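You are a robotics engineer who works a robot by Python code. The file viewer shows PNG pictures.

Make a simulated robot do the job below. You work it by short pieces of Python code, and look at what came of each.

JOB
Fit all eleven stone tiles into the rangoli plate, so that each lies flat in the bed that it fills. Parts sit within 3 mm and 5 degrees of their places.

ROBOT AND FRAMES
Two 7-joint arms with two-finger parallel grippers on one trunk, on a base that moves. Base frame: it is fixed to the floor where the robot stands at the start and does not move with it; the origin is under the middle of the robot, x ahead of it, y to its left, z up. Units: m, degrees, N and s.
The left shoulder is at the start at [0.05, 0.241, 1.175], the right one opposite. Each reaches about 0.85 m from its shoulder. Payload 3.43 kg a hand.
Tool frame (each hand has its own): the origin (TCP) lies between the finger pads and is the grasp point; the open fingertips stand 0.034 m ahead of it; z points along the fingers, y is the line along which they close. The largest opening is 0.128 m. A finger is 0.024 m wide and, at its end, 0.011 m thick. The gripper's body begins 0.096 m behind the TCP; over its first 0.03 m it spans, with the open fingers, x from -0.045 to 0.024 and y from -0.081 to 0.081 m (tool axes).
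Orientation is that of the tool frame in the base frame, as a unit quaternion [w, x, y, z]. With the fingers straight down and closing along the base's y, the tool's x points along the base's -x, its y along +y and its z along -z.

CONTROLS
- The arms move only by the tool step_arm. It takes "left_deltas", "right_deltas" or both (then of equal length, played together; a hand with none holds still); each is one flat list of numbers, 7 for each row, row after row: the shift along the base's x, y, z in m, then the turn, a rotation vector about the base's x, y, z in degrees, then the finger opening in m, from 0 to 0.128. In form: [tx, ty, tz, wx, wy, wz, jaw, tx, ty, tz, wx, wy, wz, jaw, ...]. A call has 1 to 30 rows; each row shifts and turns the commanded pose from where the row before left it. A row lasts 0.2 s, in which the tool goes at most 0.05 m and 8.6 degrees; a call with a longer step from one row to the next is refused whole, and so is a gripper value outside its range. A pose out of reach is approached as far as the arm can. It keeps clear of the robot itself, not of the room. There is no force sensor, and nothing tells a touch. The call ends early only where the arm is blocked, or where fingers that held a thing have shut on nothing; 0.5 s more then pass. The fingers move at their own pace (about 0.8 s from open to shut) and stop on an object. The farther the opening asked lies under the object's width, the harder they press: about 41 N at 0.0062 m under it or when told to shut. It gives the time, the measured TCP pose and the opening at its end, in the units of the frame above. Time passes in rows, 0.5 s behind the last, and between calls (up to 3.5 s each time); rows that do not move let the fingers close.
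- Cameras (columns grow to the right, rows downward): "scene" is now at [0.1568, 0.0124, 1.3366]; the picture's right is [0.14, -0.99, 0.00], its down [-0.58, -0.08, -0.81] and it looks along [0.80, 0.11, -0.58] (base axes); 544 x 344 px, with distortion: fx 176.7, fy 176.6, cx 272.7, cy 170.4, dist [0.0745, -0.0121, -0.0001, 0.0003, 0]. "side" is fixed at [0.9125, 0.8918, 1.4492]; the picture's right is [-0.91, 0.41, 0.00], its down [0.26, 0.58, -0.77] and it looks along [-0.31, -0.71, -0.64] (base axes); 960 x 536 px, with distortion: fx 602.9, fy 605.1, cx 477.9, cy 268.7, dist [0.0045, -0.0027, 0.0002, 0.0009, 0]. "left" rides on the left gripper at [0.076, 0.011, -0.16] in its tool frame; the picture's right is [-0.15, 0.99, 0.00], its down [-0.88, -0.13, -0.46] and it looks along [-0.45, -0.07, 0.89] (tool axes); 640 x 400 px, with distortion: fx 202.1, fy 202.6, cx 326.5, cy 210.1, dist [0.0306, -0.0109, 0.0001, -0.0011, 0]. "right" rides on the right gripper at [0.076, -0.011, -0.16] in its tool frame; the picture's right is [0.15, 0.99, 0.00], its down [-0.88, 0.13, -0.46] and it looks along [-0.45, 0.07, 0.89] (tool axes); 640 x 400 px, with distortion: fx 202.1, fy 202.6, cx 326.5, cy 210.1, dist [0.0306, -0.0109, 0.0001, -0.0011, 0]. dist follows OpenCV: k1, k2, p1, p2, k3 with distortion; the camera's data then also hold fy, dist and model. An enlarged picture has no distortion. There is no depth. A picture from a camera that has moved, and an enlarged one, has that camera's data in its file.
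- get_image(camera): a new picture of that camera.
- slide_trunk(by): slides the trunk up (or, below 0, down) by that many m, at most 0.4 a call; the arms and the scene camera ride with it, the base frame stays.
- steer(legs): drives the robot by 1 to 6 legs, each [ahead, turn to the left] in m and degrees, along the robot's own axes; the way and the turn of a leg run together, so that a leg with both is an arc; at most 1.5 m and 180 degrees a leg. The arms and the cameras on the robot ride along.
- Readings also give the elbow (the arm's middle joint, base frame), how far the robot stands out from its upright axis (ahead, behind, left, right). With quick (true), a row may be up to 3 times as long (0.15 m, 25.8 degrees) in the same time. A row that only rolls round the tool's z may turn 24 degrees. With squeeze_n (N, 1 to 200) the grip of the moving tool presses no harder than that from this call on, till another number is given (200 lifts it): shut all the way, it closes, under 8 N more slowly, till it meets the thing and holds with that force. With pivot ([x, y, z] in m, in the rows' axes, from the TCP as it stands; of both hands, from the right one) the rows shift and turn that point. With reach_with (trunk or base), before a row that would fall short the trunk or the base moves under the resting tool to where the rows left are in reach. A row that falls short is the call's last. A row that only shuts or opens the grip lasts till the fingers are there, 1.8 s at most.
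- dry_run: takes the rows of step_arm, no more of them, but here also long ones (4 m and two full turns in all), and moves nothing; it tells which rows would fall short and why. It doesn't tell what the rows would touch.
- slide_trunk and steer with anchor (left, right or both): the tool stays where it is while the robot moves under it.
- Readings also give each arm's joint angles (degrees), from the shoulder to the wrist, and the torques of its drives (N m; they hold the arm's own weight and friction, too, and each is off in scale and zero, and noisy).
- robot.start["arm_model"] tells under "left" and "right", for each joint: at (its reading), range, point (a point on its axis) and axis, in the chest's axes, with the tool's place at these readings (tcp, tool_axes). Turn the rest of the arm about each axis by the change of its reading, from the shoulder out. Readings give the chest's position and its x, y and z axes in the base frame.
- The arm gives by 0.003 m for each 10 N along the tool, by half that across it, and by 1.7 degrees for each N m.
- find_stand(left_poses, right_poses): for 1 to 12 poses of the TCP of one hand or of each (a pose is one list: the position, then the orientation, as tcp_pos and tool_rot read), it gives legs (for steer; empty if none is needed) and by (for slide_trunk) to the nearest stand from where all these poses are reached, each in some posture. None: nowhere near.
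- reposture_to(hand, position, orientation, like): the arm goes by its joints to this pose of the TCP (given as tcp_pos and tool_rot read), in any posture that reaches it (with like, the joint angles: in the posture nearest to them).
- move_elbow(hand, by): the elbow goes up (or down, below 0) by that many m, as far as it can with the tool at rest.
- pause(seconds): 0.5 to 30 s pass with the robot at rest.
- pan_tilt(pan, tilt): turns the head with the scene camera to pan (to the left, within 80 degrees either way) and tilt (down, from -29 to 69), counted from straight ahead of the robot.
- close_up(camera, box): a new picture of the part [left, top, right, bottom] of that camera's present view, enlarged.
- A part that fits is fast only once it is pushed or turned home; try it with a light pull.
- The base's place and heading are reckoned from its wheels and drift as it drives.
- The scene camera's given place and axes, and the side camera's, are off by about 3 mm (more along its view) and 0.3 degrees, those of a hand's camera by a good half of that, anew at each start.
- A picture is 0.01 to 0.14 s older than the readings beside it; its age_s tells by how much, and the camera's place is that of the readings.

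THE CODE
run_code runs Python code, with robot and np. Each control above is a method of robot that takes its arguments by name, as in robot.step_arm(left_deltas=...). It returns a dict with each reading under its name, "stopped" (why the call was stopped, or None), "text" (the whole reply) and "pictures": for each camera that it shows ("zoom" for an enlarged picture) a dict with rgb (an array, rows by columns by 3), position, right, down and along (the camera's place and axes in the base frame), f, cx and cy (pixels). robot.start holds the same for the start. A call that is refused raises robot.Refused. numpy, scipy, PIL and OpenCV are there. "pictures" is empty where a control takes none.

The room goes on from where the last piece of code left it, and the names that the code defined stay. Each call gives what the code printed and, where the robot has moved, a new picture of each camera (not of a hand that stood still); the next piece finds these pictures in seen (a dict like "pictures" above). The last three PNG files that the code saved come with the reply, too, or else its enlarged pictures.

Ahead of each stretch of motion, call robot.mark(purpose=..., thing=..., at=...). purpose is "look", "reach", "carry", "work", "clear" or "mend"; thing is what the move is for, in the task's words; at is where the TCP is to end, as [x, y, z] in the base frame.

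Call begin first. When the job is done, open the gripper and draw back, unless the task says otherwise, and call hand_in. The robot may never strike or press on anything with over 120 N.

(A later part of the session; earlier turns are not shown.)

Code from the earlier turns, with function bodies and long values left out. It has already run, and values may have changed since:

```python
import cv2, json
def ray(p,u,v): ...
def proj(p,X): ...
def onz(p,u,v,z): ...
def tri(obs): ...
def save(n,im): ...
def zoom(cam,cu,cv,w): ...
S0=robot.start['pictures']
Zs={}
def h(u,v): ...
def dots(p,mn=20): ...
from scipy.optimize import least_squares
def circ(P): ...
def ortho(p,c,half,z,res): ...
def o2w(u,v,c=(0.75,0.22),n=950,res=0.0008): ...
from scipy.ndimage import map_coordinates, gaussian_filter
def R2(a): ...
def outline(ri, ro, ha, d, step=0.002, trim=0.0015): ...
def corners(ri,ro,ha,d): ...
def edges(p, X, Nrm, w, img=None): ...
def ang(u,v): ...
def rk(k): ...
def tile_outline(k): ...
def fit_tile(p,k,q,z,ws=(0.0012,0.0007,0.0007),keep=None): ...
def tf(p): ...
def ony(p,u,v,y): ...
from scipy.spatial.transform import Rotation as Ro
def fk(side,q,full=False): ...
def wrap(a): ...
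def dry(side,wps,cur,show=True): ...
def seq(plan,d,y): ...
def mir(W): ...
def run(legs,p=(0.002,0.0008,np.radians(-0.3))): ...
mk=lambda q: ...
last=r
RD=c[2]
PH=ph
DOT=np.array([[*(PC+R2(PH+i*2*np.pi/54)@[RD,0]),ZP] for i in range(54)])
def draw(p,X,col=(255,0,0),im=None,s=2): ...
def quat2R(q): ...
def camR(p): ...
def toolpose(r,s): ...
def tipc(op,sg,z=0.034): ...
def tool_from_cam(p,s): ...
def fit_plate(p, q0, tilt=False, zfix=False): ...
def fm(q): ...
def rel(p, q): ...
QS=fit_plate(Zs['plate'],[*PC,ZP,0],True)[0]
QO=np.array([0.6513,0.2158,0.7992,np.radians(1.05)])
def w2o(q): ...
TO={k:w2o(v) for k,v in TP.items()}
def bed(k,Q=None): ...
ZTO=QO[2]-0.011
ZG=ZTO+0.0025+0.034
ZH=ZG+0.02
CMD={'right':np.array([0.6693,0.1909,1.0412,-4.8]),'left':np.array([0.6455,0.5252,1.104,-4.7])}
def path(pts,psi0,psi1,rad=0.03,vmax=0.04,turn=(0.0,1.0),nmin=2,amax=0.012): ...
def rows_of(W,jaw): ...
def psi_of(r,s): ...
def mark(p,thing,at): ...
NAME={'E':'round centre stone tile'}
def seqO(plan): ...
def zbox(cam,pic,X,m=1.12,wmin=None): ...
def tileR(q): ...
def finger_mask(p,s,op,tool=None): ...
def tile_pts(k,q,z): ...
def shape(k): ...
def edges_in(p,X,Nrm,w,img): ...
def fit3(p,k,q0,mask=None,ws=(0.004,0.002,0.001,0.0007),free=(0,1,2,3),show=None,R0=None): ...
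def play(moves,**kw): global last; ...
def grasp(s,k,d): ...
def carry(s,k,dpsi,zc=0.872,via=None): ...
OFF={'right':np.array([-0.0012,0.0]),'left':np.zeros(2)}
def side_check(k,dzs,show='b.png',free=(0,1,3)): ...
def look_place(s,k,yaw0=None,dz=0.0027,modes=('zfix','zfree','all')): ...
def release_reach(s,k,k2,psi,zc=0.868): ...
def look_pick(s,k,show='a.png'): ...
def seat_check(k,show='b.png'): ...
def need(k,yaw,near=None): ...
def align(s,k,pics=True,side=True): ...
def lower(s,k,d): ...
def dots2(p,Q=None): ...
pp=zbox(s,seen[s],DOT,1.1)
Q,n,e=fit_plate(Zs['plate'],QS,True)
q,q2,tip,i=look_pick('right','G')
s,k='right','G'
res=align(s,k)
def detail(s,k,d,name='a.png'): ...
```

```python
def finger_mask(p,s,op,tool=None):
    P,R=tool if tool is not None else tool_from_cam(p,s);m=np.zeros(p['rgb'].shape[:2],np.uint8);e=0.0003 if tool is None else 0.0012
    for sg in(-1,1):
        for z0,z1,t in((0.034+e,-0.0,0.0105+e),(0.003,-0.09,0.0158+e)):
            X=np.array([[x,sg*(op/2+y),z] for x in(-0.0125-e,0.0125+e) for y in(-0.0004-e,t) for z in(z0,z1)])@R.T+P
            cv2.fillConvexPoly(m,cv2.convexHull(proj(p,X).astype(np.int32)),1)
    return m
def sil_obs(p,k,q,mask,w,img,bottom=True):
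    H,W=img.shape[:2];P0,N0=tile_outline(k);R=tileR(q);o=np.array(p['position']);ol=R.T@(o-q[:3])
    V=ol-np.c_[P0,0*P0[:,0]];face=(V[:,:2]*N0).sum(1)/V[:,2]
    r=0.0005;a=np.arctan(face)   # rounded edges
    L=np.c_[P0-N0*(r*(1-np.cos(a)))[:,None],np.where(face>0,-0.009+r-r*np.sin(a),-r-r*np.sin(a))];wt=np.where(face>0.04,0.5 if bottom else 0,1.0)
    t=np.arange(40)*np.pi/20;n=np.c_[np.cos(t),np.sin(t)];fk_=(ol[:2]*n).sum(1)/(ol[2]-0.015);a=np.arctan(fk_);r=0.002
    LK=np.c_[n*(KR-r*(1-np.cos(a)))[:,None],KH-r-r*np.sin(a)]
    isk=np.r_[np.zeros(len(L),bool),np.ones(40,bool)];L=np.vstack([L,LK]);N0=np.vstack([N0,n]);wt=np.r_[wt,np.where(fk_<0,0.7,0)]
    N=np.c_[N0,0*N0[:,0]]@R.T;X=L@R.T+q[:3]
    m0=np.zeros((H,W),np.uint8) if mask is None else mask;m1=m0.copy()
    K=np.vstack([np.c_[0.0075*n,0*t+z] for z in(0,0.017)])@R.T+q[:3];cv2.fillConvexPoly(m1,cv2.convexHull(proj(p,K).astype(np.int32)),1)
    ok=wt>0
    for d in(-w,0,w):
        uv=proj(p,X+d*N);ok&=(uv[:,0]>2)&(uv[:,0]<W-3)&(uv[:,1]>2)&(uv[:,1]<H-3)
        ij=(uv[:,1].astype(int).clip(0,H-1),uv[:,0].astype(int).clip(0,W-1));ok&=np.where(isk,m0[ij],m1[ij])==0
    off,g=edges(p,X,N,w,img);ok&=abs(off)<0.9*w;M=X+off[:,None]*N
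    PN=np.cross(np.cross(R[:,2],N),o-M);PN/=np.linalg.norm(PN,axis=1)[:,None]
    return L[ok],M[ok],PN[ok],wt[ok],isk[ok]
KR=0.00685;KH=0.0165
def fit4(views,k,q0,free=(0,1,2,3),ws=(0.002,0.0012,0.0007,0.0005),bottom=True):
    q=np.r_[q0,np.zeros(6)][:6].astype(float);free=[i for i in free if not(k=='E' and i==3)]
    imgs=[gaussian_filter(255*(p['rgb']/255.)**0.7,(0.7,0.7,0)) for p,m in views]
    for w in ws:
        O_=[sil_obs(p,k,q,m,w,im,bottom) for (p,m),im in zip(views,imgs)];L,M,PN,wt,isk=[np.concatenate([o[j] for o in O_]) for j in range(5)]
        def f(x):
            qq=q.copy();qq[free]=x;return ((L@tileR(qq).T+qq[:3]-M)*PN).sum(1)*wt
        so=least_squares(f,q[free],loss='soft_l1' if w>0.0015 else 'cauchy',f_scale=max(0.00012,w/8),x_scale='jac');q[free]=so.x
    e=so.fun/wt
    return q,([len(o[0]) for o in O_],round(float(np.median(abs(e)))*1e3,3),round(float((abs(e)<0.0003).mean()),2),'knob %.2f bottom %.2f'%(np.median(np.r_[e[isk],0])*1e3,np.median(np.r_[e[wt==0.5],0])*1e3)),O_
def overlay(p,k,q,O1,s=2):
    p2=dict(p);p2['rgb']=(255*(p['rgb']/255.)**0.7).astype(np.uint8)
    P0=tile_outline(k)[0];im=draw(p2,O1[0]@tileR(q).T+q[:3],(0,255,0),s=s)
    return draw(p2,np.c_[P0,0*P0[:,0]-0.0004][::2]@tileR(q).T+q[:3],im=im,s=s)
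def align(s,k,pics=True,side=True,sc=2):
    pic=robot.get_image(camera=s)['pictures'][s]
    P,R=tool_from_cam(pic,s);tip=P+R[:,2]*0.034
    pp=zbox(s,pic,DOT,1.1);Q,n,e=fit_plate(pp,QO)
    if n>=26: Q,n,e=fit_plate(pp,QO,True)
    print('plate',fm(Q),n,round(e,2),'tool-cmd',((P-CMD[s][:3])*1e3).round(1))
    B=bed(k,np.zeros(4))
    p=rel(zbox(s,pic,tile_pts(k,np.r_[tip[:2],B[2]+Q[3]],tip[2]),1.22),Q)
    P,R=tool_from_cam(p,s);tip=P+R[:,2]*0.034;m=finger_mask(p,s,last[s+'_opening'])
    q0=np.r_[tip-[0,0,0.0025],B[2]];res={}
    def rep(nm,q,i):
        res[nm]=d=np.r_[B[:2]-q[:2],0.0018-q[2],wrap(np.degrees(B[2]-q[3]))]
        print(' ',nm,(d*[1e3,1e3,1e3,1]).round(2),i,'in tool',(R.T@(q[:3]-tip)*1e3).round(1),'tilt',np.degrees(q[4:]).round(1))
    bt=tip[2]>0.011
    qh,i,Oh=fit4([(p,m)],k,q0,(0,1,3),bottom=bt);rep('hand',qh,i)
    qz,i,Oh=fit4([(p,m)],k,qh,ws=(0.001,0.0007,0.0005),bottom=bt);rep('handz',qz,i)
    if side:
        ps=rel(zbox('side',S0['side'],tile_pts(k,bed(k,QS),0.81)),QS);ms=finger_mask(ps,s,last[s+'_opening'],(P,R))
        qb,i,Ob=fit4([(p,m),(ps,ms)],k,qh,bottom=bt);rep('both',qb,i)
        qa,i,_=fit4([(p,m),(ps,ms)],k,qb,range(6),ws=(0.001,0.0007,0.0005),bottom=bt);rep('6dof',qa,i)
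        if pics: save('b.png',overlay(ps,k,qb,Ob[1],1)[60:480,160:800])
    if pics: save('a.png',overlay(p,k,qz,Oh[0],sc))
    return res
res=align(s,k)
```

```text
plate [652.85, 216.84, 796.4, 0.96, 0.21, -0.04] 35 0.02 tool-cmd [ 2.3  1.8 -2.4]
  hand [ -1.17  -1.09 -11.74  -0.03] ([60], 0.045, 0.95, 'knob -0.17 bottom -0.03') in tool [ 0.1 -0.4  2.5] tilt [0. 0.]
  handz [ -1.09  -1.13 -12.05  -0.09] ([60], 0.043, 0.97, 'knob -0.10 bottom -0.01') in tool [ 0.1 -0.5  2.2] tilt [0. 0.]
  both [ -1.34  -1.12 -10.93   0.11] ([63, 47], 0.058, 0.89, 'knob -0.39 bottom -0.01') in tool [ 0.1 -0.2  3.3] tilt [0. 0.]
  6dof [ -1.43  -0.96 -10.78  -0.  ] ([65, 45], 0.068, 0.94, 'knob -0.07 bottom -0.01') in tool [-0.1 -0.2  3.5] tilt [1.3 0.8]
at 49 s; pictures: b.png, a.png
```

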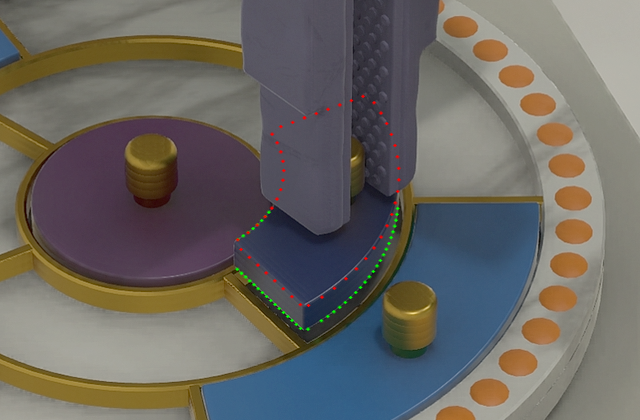

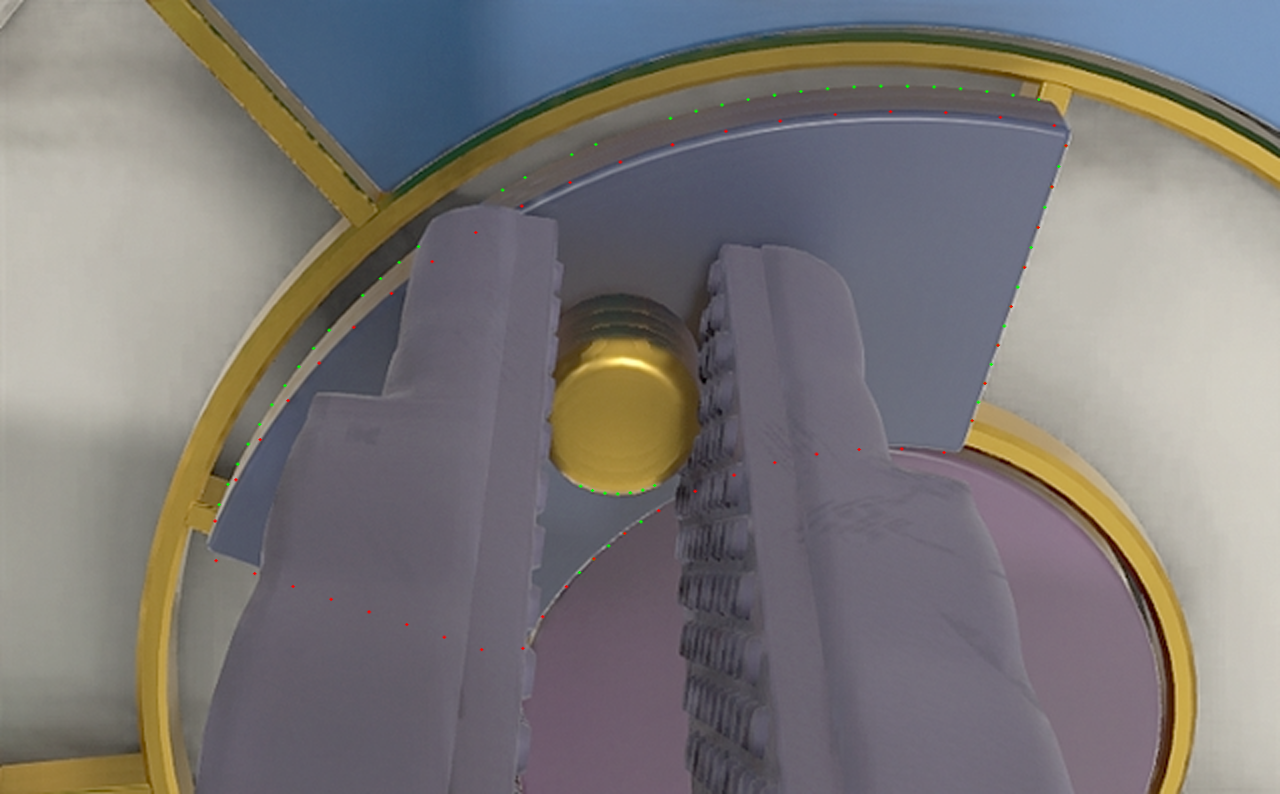

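```python
lower(s,k,[-0.00135,-0.00105,-0.0116,0.0])
res=align(s,k,sc=1)
```

```text
right n 6 t 50.6 cmd [0.6083, 0.2445, 0.8373, -70.8149] err [0.2 1.1 1.7] psi -70.7 open 0.0124 q [72, 11, -94, 111, -108, 90, -13] tq [9.1, -0.5, 6.0, 1.5, 0.1, 0.0, -0.1]
plate [652.34, 217.57, 795.82, 1.02, 0.2, -0.05] 33 0.02 tool-cmd [ 1.7  3.2 -1.6]
  hand [-0.05 -0.53 -1.56  0.3 ] ([31], 0.033, 1.0, 'knob 0.00 bottom 0.00') in tool [ 0.1 -0.1  2.5] tilt [0. 0.]
  handz [ 0.13 -0.84 -2.15  0.11] ([30], 0.048, 1.0, 'knob -0.06 bottom 0.00') in tool [ 0.4 -0.2  1.9] tilt [0. 0.]
  both [-0.88  0.36  0.41 -0.02] ([28, 7], 0.044, 0.83, 'knob 0.18 bottom 0.00') in tool [-1.   0.4  4.5] tilt [0. 0.]
  6dof [-1.18  0.66  1.34 -0.06] ([30, 9], 0.055, 0.95, 'knob -0.00 bottom 0.00') in tool [-1.4  0.6  5.4] tilt [-0.8 -0.5]
at 51 s; pictures: scene, right, side, b.png, a.png
```

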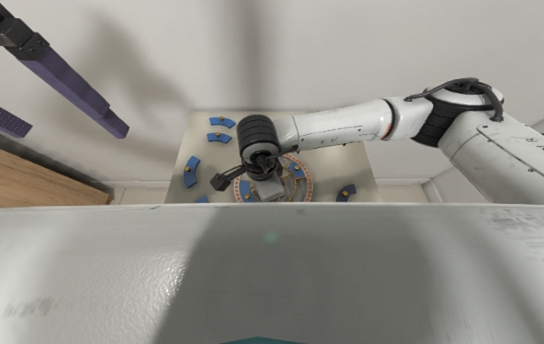

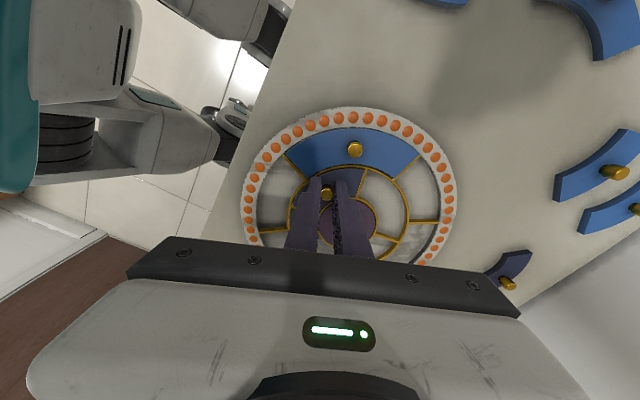

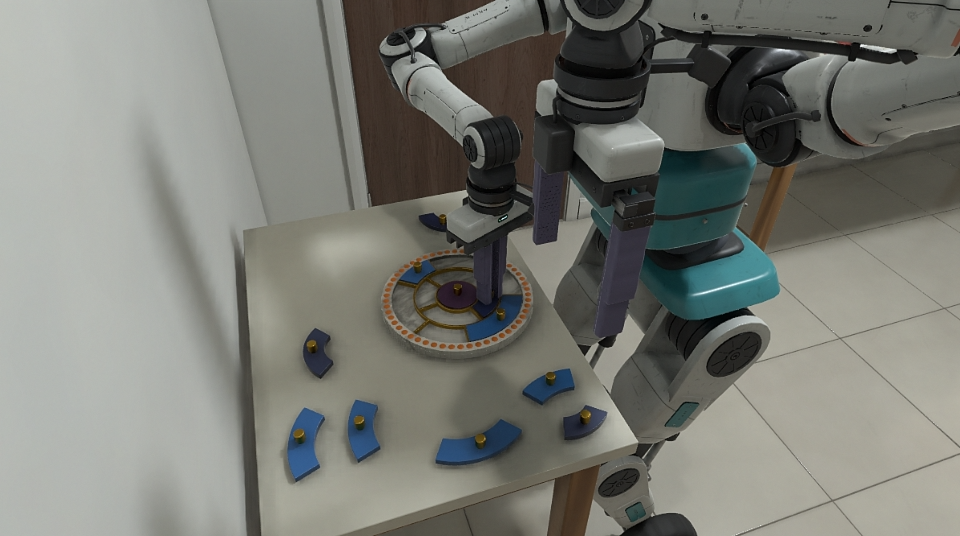

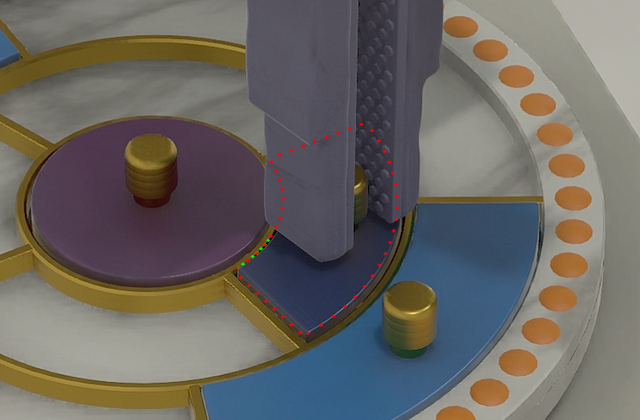

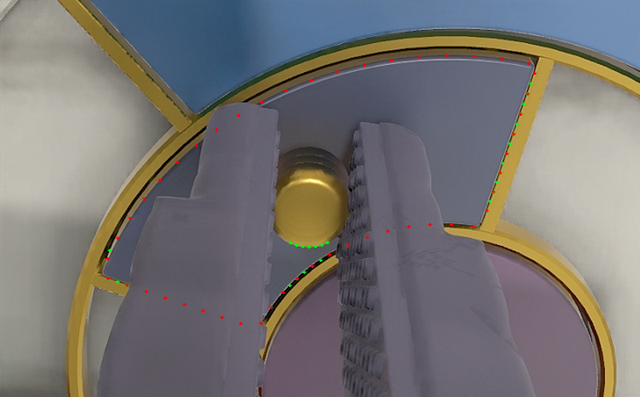

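```python
OFF['right']=np.array([0.0,0.0])
release_reach('right','G','H',-60)
seat_check('G','b.png')
q,q2,tip,i=look_pick('right','H')
```

```text
right n 1 t 51.5 cmd [0.6083, 0.2445, 0.8373, -70.8149] err [ 0.1  1.4 -0.8] psi -70.7 open 0.022 q [72, 11, -94, 111, -109, 90, -13] tq [8.6, -0.3, 6.0, 1.6, -0.0, -0.1, -0.1]
right n 12 t 54.3 cmd [0.5992, 0.0068, 0.8447, -60.0] err [-2.  -0.8  1.6] psi -60.0 open 0.0342 q [74, 60, -94, 133, -108, 82, -51] tq [6.8, 1.6, 5.4, 1.4, 0.1, 0.1, -0.0]
seat G tile-bed [-0.2  -0.25] yaw -0.28 (97, 0.109, 0.87)
tool-cmd [-1.5  1.  -0.4] tilt [0.01 0.09]
H tile-tip [  0.85   0.4  -23.3 ] yaw 51.09 (model 51.62) (89, 0.024, 1.0) | z fixed [  0.72   0.62 -22.5 ] 51.09 (88, 0.101, 1.0)
at 54 s; pictures: scene, right, side, b.png, a.png
```

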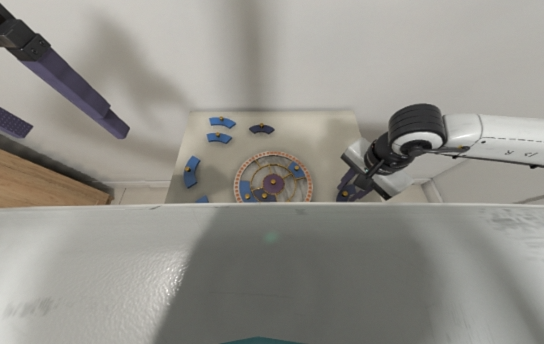

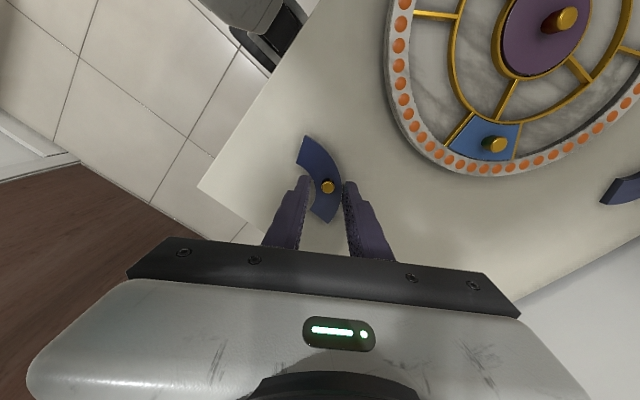

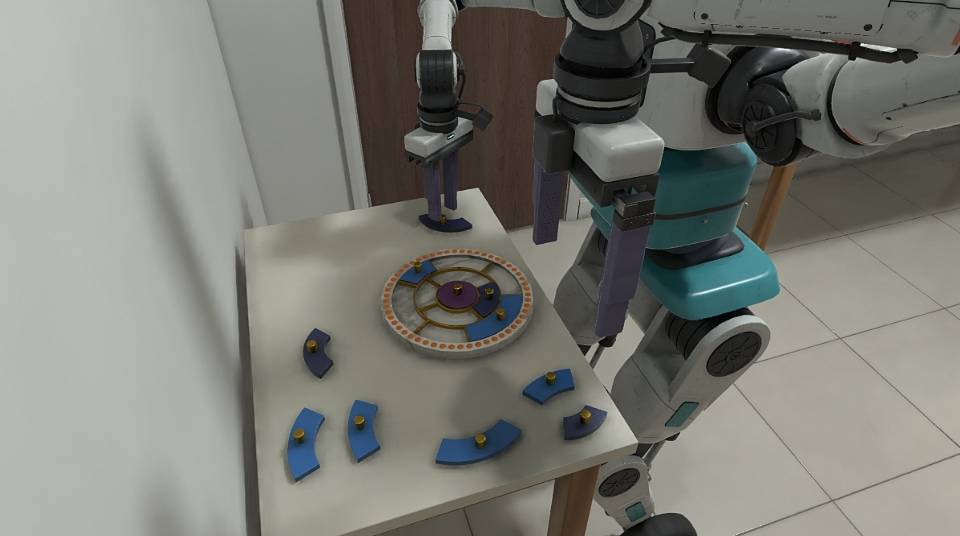

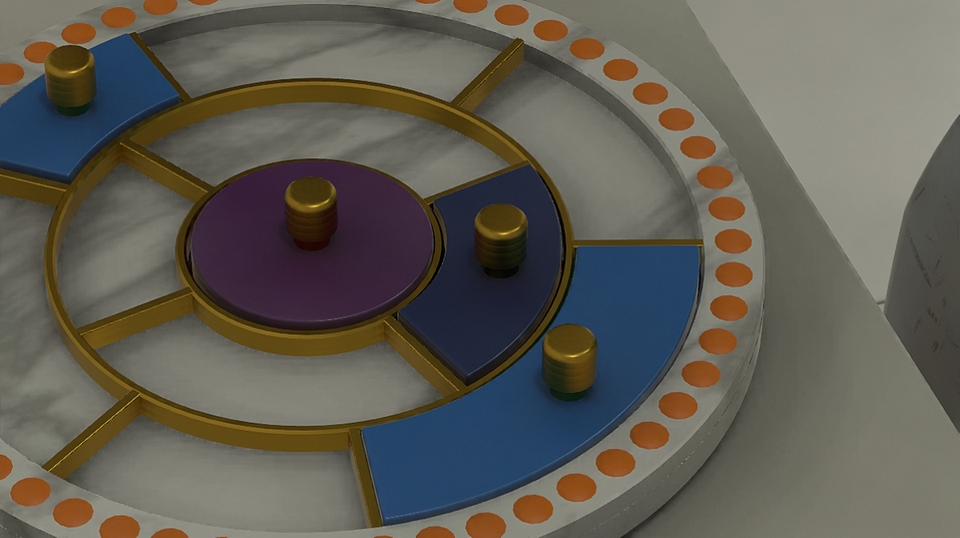

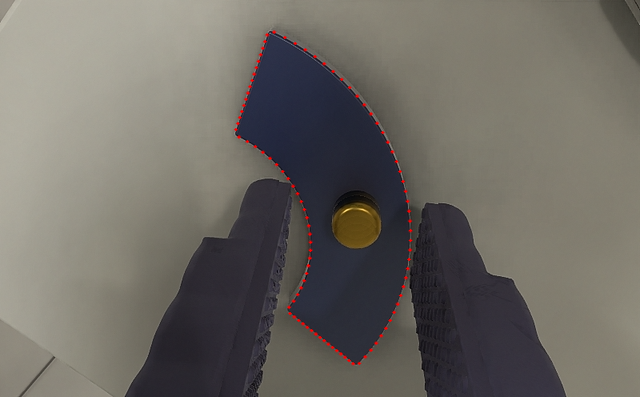

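```python
s,k='right','H'
print(len(path([[0,0,0],[0,0,0.05],[0,0.17,0.05],[0,0.17,0.024]],0,need(k,q[3]),rad=0.025,turn=(0.12,0.9)))-1)
grasp(s,k,(q[:3]+q2[:3])/2-tip)
carry(s,k,need(k,(q[3]+q2[3])/2),zc=0.877)
res=align(s,k)
```

```text
29
right n 5 t 55.9 cmd [0.5999, 0.0073, 0.8245, -60.0] err [ 0.1  0.2 -0.4] psi -60.0 open 0.0124 q [72, 59, -95, 130, -111, 80, -51] tq [7.0, 2.6, 5.3, 1.8, -0.1, -0.2, -0.1]
right n 29 t 62.0 cmd [0.6271, 0.17, 0.8485, -228.9383] err [-0.   1.1 -0.3] psi 131.2 open 0.0124 q [64, 25, -82, 118, -112, 98, 134] tq [8.7, 0.3, 5.7, 2.0, -0.1, -0.1, -0.1]
plate [652.46, 214.45, 795.97, 0.97, -0.15, 0.08] 32 0.02 tool-cmd [ 1.3 -0.3 -2.4]
  hand [ -0.58  -0.42 -11.66  -0.38] ([53], 0.086, 0.91, 'knob -0.08 bottom 0.06') in tool [ 0.7 -0.   2.5] tilt [0. 0.]
  handz [ -0.61  -0.39 -11.91  -0.38] ([53], 0.097, 0.91, 'knob -0.19 bottom 0.06') in tool [ 0.7 -0.   2.3] tilt [0. 0.]
  both [ -0.51  -0.37 -11.43  -0.68] ([52, 81], 0.13, 0.93, 'knob -0.19 bottom 0.08') in tool [0.7 0.1 2.7] tilt [0. 0.]
  6dof [ -0.6   -0.44 -11.49  -0.41] ([51, 80], 0.084, 0.96, 'knob 0.04 bottom 0.07') in tool [ 0.7 -0.   2.7] tilt [0.1 0.4]
at 62 s; pictures: scene, right, side, b.png, a.png
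```

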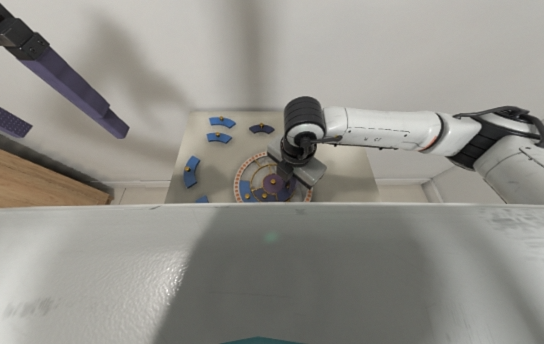

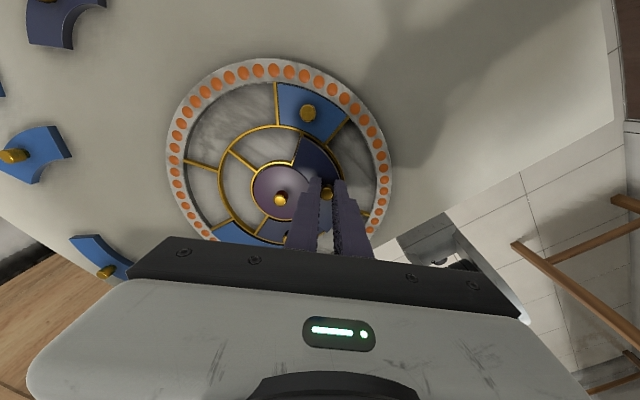

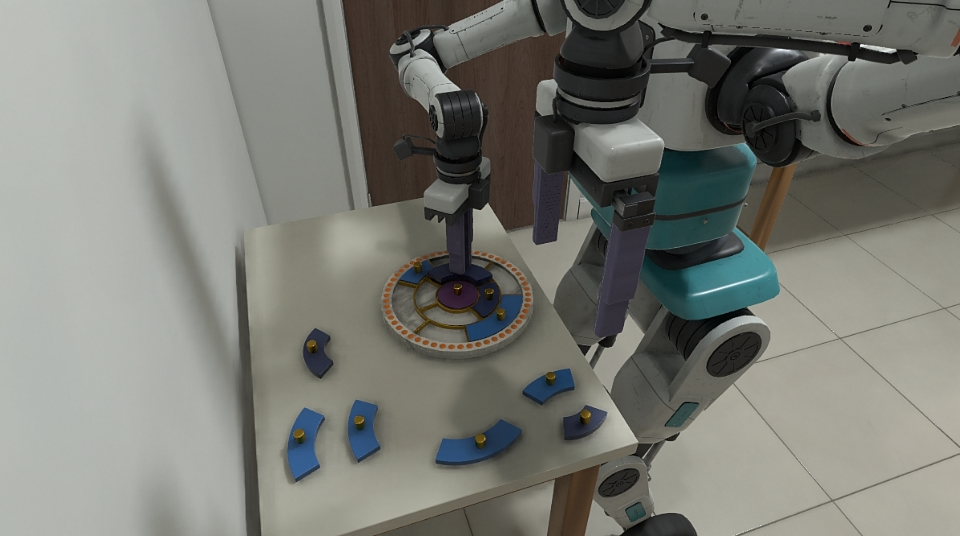

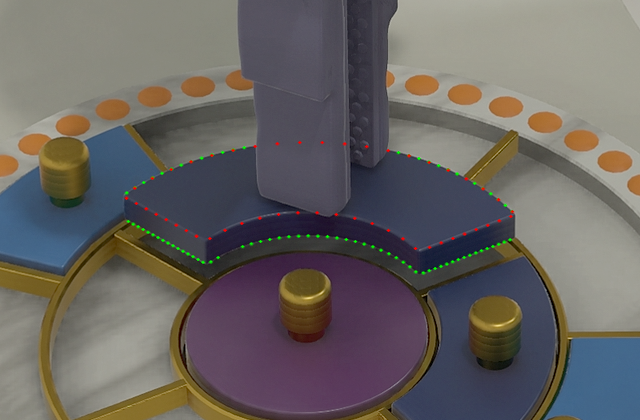

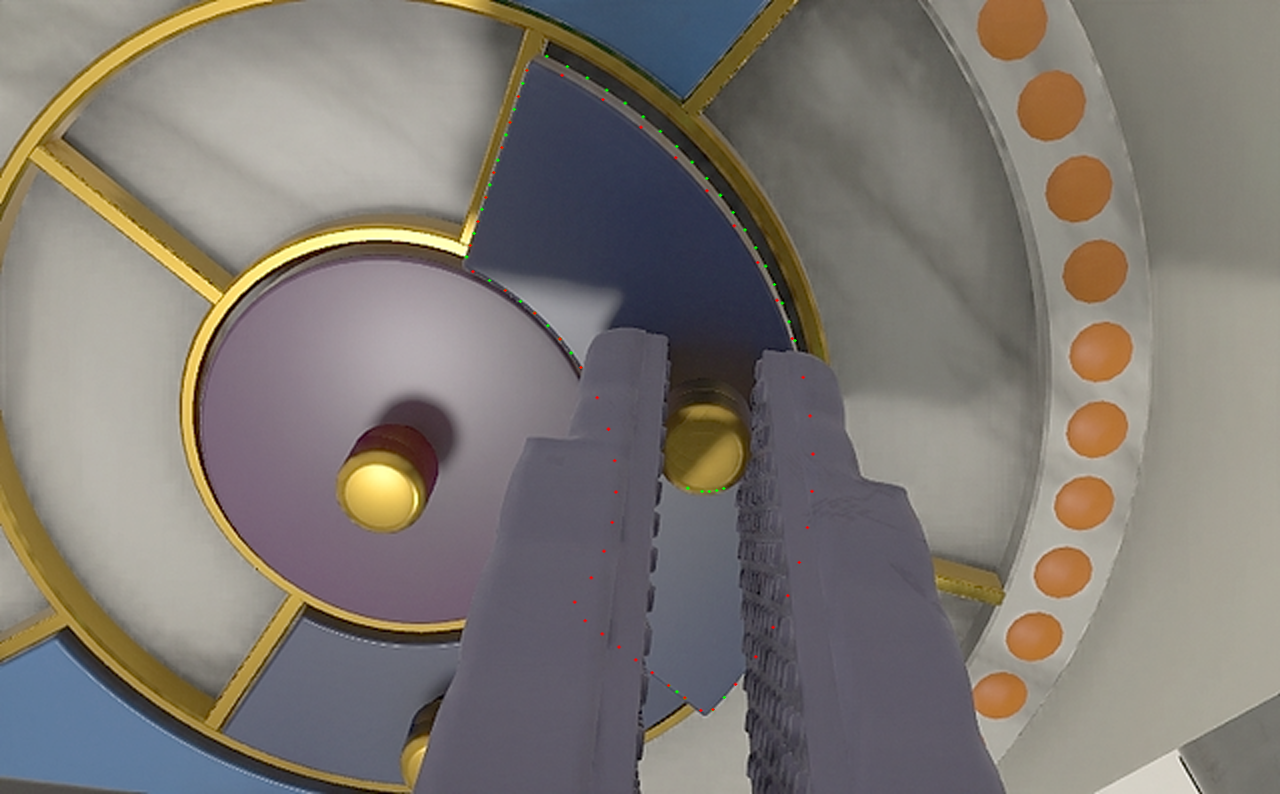

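```python
lower(s,k,[-0.00058,-0.0004,-0.0122,-0.42])
res=align(s,k,sc=1)
```

```text
right n 6 t 63.5 cmd [0.6265, 0.1696, 0.8363, -229.3583] err [ 0.5  0.9 -0. ] psi 130.8 open 0.0124 q [63, 25, -83, 117, -114, 96, 134] tq [9.0, 0.3, 5.6, 2.4, -0.1, -0.1, -0.0]
plate [653.23, 214.98, 797.2, 1.04, -0.13, 0.04] 30 0.02 tool-cmd [ 2.1 -0.3 -0.4]
  hand [ 0.05 -0.46 -0.31 -0.38] ([39], 0.079, 0.95, 'knob 0.16 bottom 0.00') in tool [-0.1 -0.5  2.5] tilt [0. 0.]
  handz [ 0.13 -0.75  0.22 -0.27] ([38], 0.057, 0.89, 'knob 0.07 bottom 0.00') in tool [-0.3 -0.7  3. ] tilt [0. 0.]
  both [ 0.08 -0.18 -1.01 -0.58] ([37, 19], 0.075, 0.95, 'knob 0.29 bottom 0.00') in tool [ 0.1 -0.3  1.8] tilt [0. 0.]
  6dof [-0.03  0.2  -1.15 -0.72] ([38, 20], 0.064, 0.88, 'knob -0.00 bottom 0.00') in tool [ 0.5 -0.2  1.7] tilt [ 2.2 -0.8]
at 63 s; pictures: scene, right, side, b.png, a.png
```

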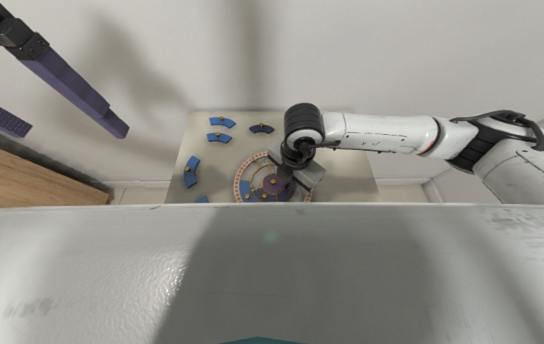

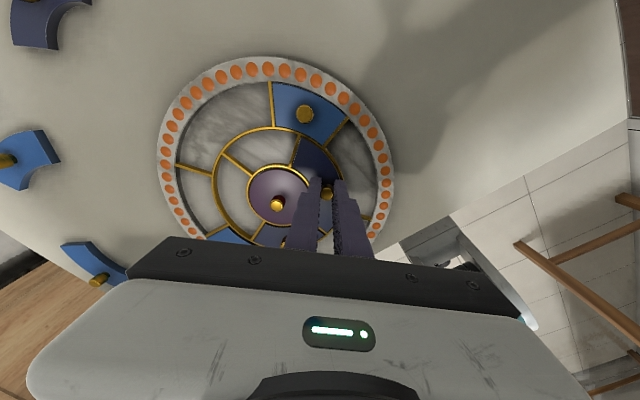

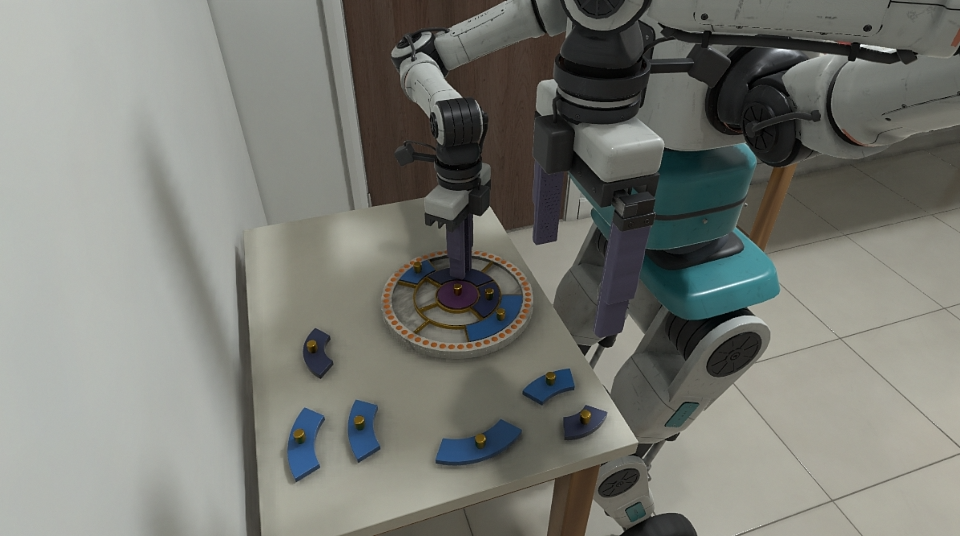

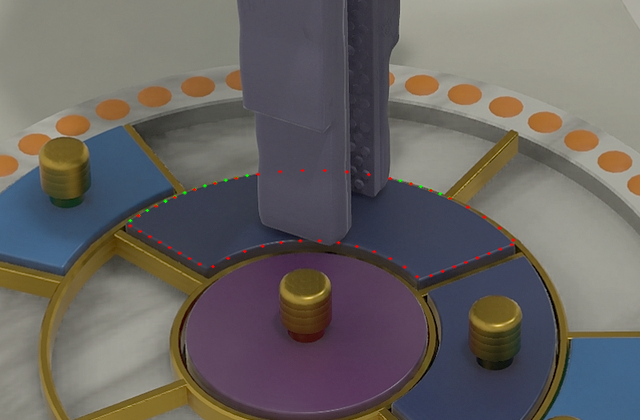

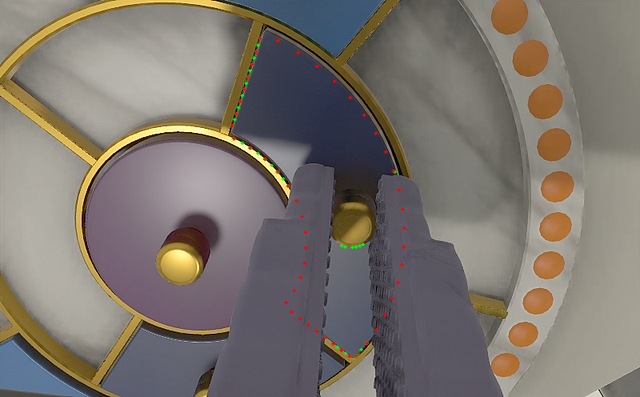

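```python
c=CMD['right'].copy();e=[0.66,-0.10,0.92]
mark('clear',NAME['H'],e)
play({'right':(np.array([c,c]),0.022)})
W=path([c[:3],[*c[:2],0.885],e],c[3],c[3],rad=0.03)
play({'right':(W,np.where(np.arange(1,len(W))>np.argmax(W[:,2]>c[2]+0.02),0.06,0.022))})
seat_check('H','b.png')
def Rpsi(ps): return Ro.from_euler('z',ps,degrees=True).as_matrix()@np.diag([-1.,1,-1])
CP=np.array(last['chest position']);CR=np.array(last['chest axes']).T
def ik(side,pos,ps,like):
    def f(q):
        P,R=fk(side,q);return np.r_[(CP+CR@P-pos)*1000,Ro.from_matrix(CR@R@Rpsi(ps).T).as_rotvec()*500,(q-like)[:6]*0.01]
    return least_squares(f,np.array(like,float)).x
q0=np.array(last['left_joint angles'])
for k,ps in(('I',90),('J',-5)):
  for like in([80,45,-95,105,-100,82,-40],[100,50,-70,105,-85,95,-40],[120,55,-55,105,-70,100,-40]):
    tg=np.r_[TO[k][:2],0.91];q1=ik('left',tg,ps,like);print(k,q1.round(0))
    print(np.array([np.r_[CP+CR@fk('left',q0+(q1-q0)*t)[0]] for t in np.linspace(0,1,7)]).round(2).tolist(), (CP+CR@fk('left',q1,True)[2][3]).round(2))
```

```text
right n 1 t 64.2 cmd [0.6265, 0.1696, 0.8363, -229.3583] err [ 0.5  0.8 -0. ] psi 130.8 open 0.0224 q [63, 25, -83, 117, -114, 96, 134] tq [9.0, -0.2, 5.6, 1.9, 0.0, -0.0, -0.1]
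right n 14 t 67.5 cmd [0.66, -0.1, 0.92, -229.3583] err [ 0.1 -0.2  0.6] psi 130.8 open 0.0604 q [67, 70, -68, 119, -96, 94, 91] tq [7.3, 3.6, 6.0, 0.7, -0.1, -0.0, -0.1]
seat H tile-bed [ 0.04 -0.23] yaw -0.09 (92, 0.052, 0.99)
I [ 86.  60. -91. 117. -94.  87. -29.]
[[0.65, 0.52, 1.1], [0.66, 0.58, 1.08], [0.66, 0.6, 1.04], [0.67, 0.58, 0.99], [0.69, 0.54, 0.95], [0.71, 0.5, 0.92], [0.72, 0.48, 0.91]] [0.56 0.73 1.16]
I [ 81.  60. -85. 117. -95.  89. -29.]
[[0.65, 0.52, 1.1], [0.66, 0.58, 1.08], [0.66, 0.6, 1.04], [0.67, 0.59, 0.99], [0.69, 0.55, 0.95], [0.71, 0.51, 0.92], [0.72, 0.48, 0.91]] [0.56 0.73 1.15]
I [ 83.  60. -87. 117. -95.  89. -29.]
[[0.65, 0.52, 1.1], [0.66, 0.58, 1.08], [0.66, 0.6, 1.04], [0.67, 0.59, 0.99], [0.69, 0.55, 0.95], [0.71, 0.51, 0.92], [0.72, 0.48, 0.91]] [0.56 0.73 1.16]
J [ 85.  58. -93. 142. -97.  88. -96.]
[[0.65, 0.52, 1.1], [0.64, 0.57, 1.07], [0.63, 0.57, 1.02], [0.62, 0.54, 0.98], [0.61, 0.49, 0.94], [0.6, 0.44, 0.92], [0.6, 0.43, 0.91]] [0.57 0.72 1.16]
J [ 81.  58. -88. 142. -98.  90. -96.]
[[0.65, 0.52, 1.1], [0.64, 0.57, 1.07], [0.63, 0.57, 1.02], [0.62, 0.54, 0.98], [0.61, 0.49, 0.94], [0.6, 0.45, 0.92], [0.6, 0.43, 0.91]] [0.57 0.72 1.15]
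J [ 82.  58. -90. 142. -97.  89. -96.]
[[0.65, 0.52, 1.1], [0.64, 0.57, 1.07], [0.63, 0.57, 1.02], [0.62, 0.54, 0.98], [0.61, 0.49, 0.94], [0.6, 0.45, 0.92], [0.6, 0.43, 0.91]] [0.57 0.72 1.15]
at 67 s; pictures: scene, right, side, b.png
```

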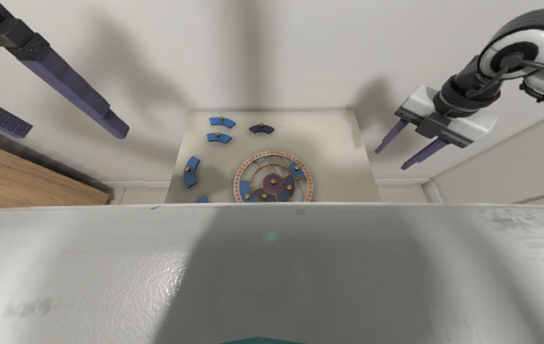

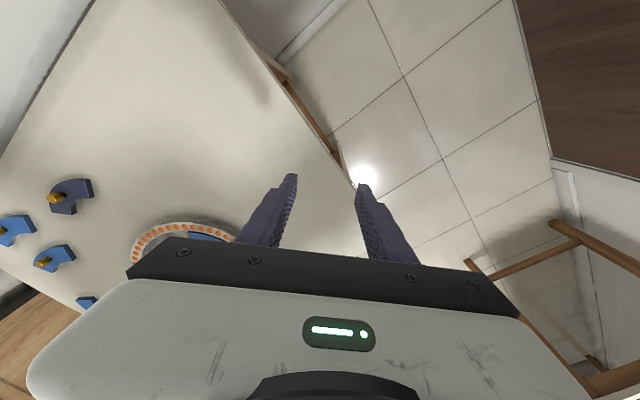

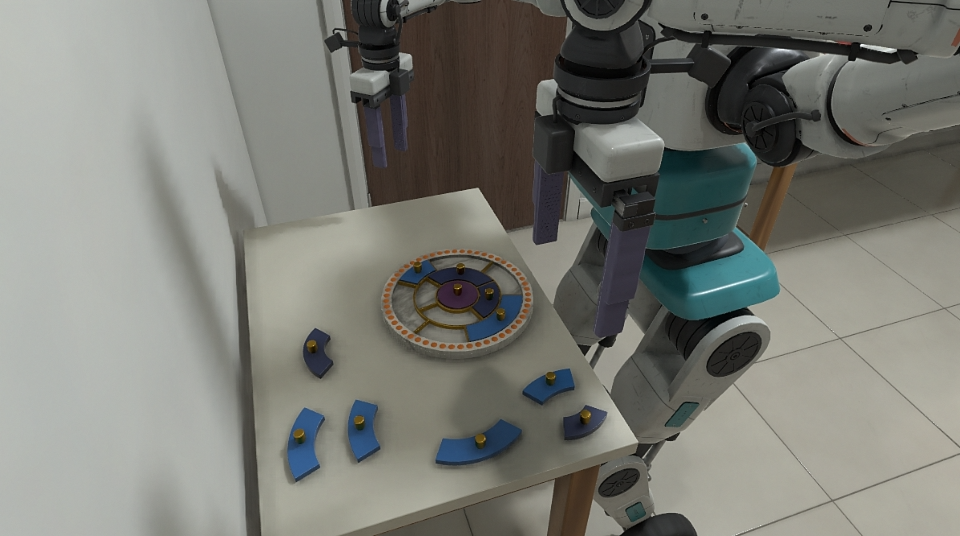

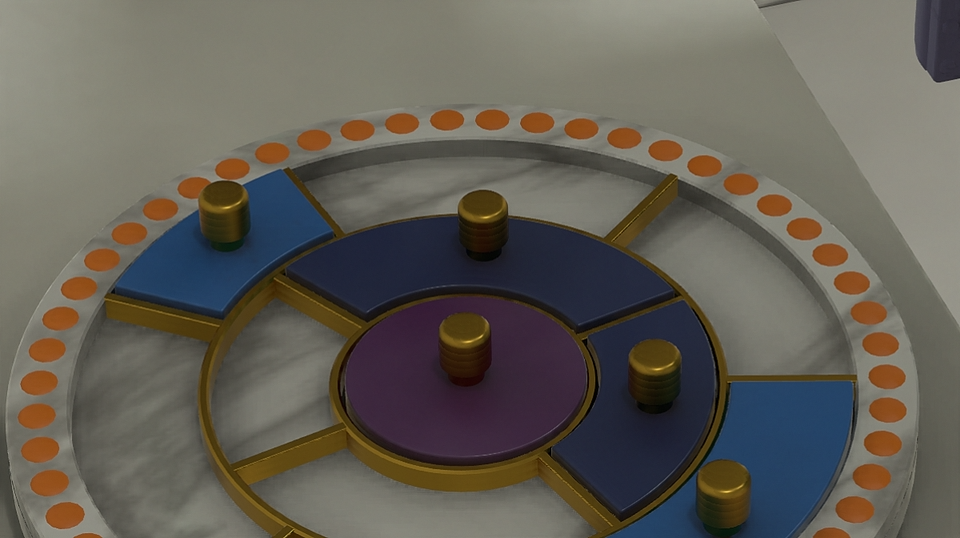

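```python
s,k='left','I';ps=85
tg=np.r_[TO[k][:2],0.905];qq=Ro.from_matrix(Rpsi(ps)).as_quat()
mark('reach',NAME[k],[*tg[:2],ZG])
last=r=robot.reposture_to(hand='left',position=[float(x) for x in tg],orientation=[float(qq[3]),*map(float,qq[:3])],like=[86,60,-91,117,-94,87,-34])
print(r['stopped'],r['text'])
CMD[s]=np.r_[tg,ps]
print(dry(s,seqO([('I',85),('J',5),('B',150)]),CMD[s])['text'])
print(dry(s,seqO([('C',0),('K',110),('A',10)]),CMD[s])['text'])
```

```text
None time: 71.5
left_tcp_pos: [0.725, 0.4811, 0.9063]
left_tool_rot: [-0.001, -0.675, 0.738, 0.003]
left_opening: 0.128
left_joint angles: [83.2, 60.0, -88.8, 116.0, -95.0, 87.5, -34.3]
left_joint torques: [9.66, 1.74, 5.71, 0.94, 0.06, -0.04, -0.05]
left_elbow: [0.5623, 0.7349, 1.1591]
right_tcp_pos: [0.6599, -0.1, 0.9205]
right_tool_rot: [0.0, 0.909, -0.416, 0.0]
right_opening: 0.0604
right_joint angles: [67.4, 70.2, -68.0, 118.7, -96.3, 94.2, 91.3]
right_joint torques: [7.36, 3.91, 6.23, 0.58, 0.04, -0.07, -0.08]
right_elbow: [0.4245, -0.2885, 1.1387]
trunk travel left (down, up): [-0.346, 0.055]
robot x, y, heading: [0.2989, 0.247, -4.8]
stands out: [0.485, 0.28, 0.561, 0.594]
chest position: [0.3009, 0.2519, 1.1771]
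chest axes: [[0.9967, -0.0815, 0.0001], [0.0815, 0.9967, 0.0], [-0.0001, 0.0, 1.0]]
head pan, tilt: [-0.1, 62.0]
every row is in reach
left hand would fall short: row 6, 8 (row 6: joint 4 at its end (1 is at the shoulder); short by 0.009 m and 1.0 degrees; another posture of the arm reaches the last pose; with reach_with the robot looks for a place from which the rows are in reach)
at 72 s; pictures: scene, left, side
```

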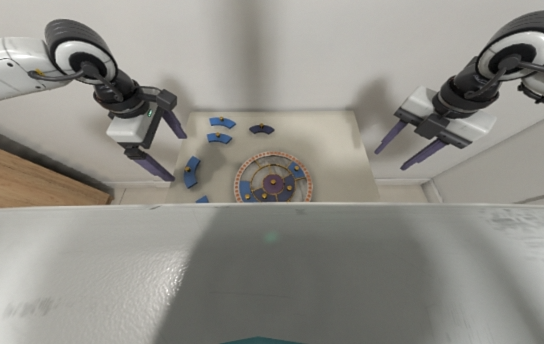

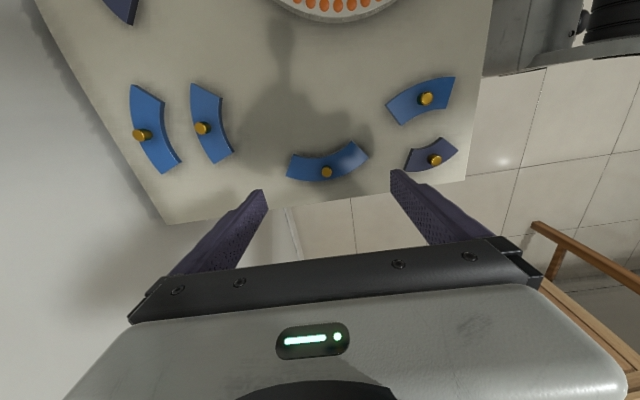

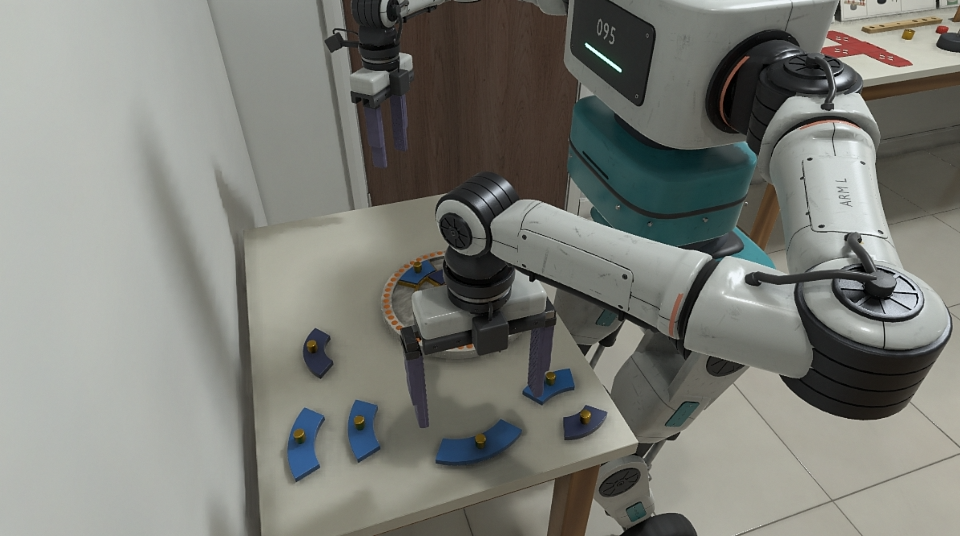

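```python
def look_pick(s,k,show='a.png'):
    pic=robot.get_image(camera=s)['pictures'][s]
    P,R=tool_from_cam(pic,s);sh=P-CMD[s][:3]
    q0=np.r_[TO[k][:2]+sh[:2]+OFF[s],ZTO+sh[2],TO[k][2]]
    p=zbox(s,pic,tile_pts(k,q0[[0,1,3]],q0[2]),1.2);m=finger_mask(p,s,last[s+'_opening'])
    q,i=fit3(p,k,q0,m);q2,i2=fit3(p,k,q0,m,free=(0,1,3));q4,i4,_=fit4([(p,m)],k,q2,ws=(0.001,0.0007,0.0005),free=(0,1,3),bottom=False)
    tip=P+R[:,2]*0.034
    if show: save(show,draw(p,tile_pts(k,q2[[0,1,3]],q2[2]),s=1))
    print('tool-cmd',(sh*1e3).round(1),'tilt',np.degrees(R[:2,2]).round(2));print(k,'tile-tip',((q[:3]-tip)*1e3).round(2),'yaw %.2f (model %.2f)'%(np.degrees(q[3]),np.degrees(TO[k][2])),i,'| z fixed',((q2[:3]-tip)*1e3).round(2),'%.2f'%np.degrees(q2[3]),i2,'| sil',((q4[:3]-tip)*1e3).round(2),'%.2f'%np.degrees(q4[3]))
    return q,q2,tip,i2
q,q2,tip,i=look_pick(s,k,None)
c=CMD[s];d=(q[:3]+q2[:3])/2-tip
assert np.linalg.norm(d[:2])<0.005
W=path([c[:3],[*(c[:2]+d[:2]),ZH]],c[3],c[3],nmin=6)
play({s:(W,[0.1,0.07,0.045,0.034,0.034,0.034])})
q,q2,tip,i=look_pick(s,k)
```

```text
tool-cmd [ 0.9 -0.3 -0.1] tilt [-0.22  0.15]
I tile-tip [ -0.22   0.4  -82.77] yaw 88.97 (model 88.80) (97, 0.053, 0.96) | z fixed [ -0.22   0.41 -82.8 ] 88.97 (97, 0.052, 0.96) | sil [ -0.11   0.61 -82.8 ] 88.86
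left n 6 t 73.2 cmd [0.724, 0.4808, 0.8447, 85.0] err [2.7 0.8 0.7] psi 85.1 open 0.0338 q [76, 59, -92, 113, -102, 81, -35] tq [10.2, 2.3, 5.5, 1.5, 0.0, 0.0, -0.0]
tool-cmd [ 1.9 -0.1  1. ] tilt [-0.11  0.22]
I tile-tip [ -1.36   0.13 -23.57] yaw 88.95 (model 88.80) (82, 0.079, 0.95) | z fixed [ -1.27  -0.25 -22.5 ] 88.87 (82, 0.068, 0.79) | sil [ -1.43   0.04 -22.5 ] 89.20
at 73 s; pictures: scene, left, side, a.png
```

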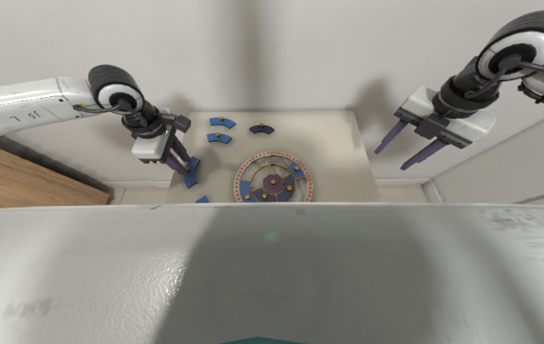

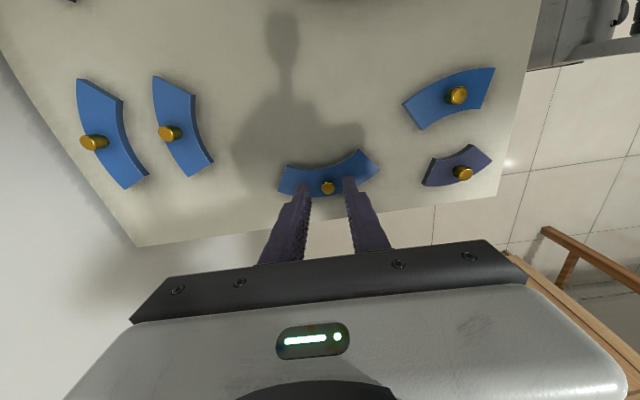

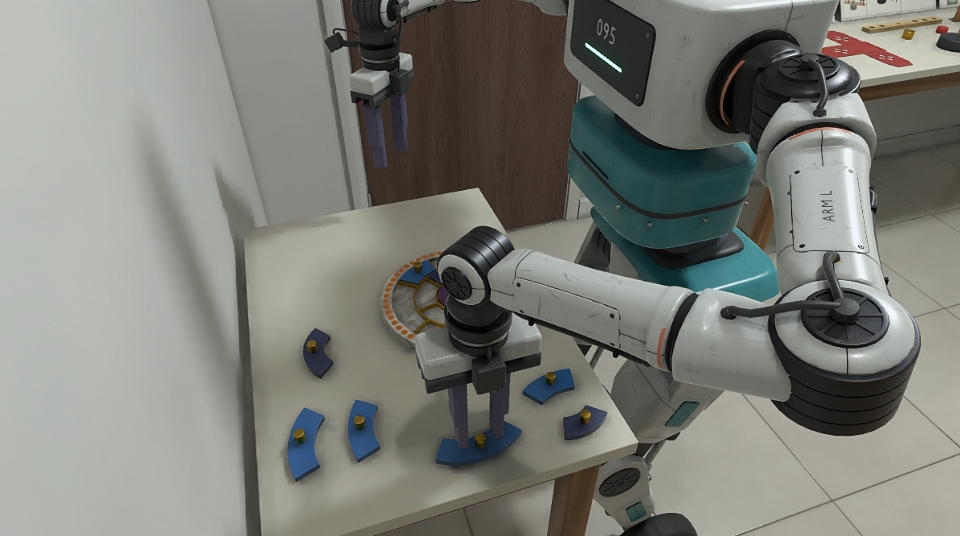

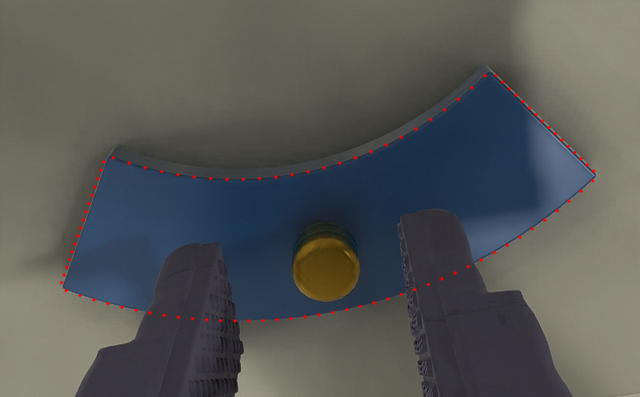

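```python
grasp(s,k,(q[:3]+q2[:3])/2-tip)
OFF['left']=np.array([-0.001,0.0])
carry(s,k,need(k,(q[3]+q2[3])/2),zc=0.877)
res=align(s,k)
```

```text
left n 5 t 75.0 cmd [0.7227, 0.4807, 0.8244, 85.0] err [ 0.3 -1.6  0.5] psi 84.9 open 0.0126 q [76, 58, -94, 112, -103, 78, -34] tq [9.6, 1.5, 5.1, 1.1, 0.0, 0.1, 0.0]
left n 16 t 78.6 cmd [0.7374, 0.2062, 0.8484, -10.2082] err [-0.8 -1.1  0.2] psi -10.1 open 0.0126 q [81, 10, -96, 87, -98, 83, -108] tq [13.6, 0.0, 5.6, 0.8, -0.0, 0.0, 0.0]
plate [652.42, 214.32, 797.84, 1.2, 0.0, 0.0] 25 0.05 tool-cmd [ 1.  -0.5 -0.4]
  hand [ -0.05  -0.41 -11.8   -0.21] ([87], 0.082, 0.93, 'knob -0.37 bottom -0.06') in tool [-1.4 -0.2  2.5] tilt [0. 0.]
  handz [  0.08  -0.5  -12.21  -0.24] ([87], 0.045, 0.91, 'knob -0.32 bottom -0.01') in tool [-1.2 -0.2  2.1] tilt [0. 0.]
  both [ -0.09  -0.43 -11.59  -0.12] ([83, 65], 0.093, 0.96, 'knob -0.40 bottom -0.07') in tool [-1.4 -0.2  2.7] tilt [0. 0.]
  6dof [ -0.12  -0.49 -11.7   -0.04] ([86, 65], 0.087, 0.97, 'knob -0.26 bottom -0.03') in tool [-1.4 -0.1  2.6] tilt [-0.3  0.6]
at 79 s; pictures: scene, left, side, b.png, a.png
```

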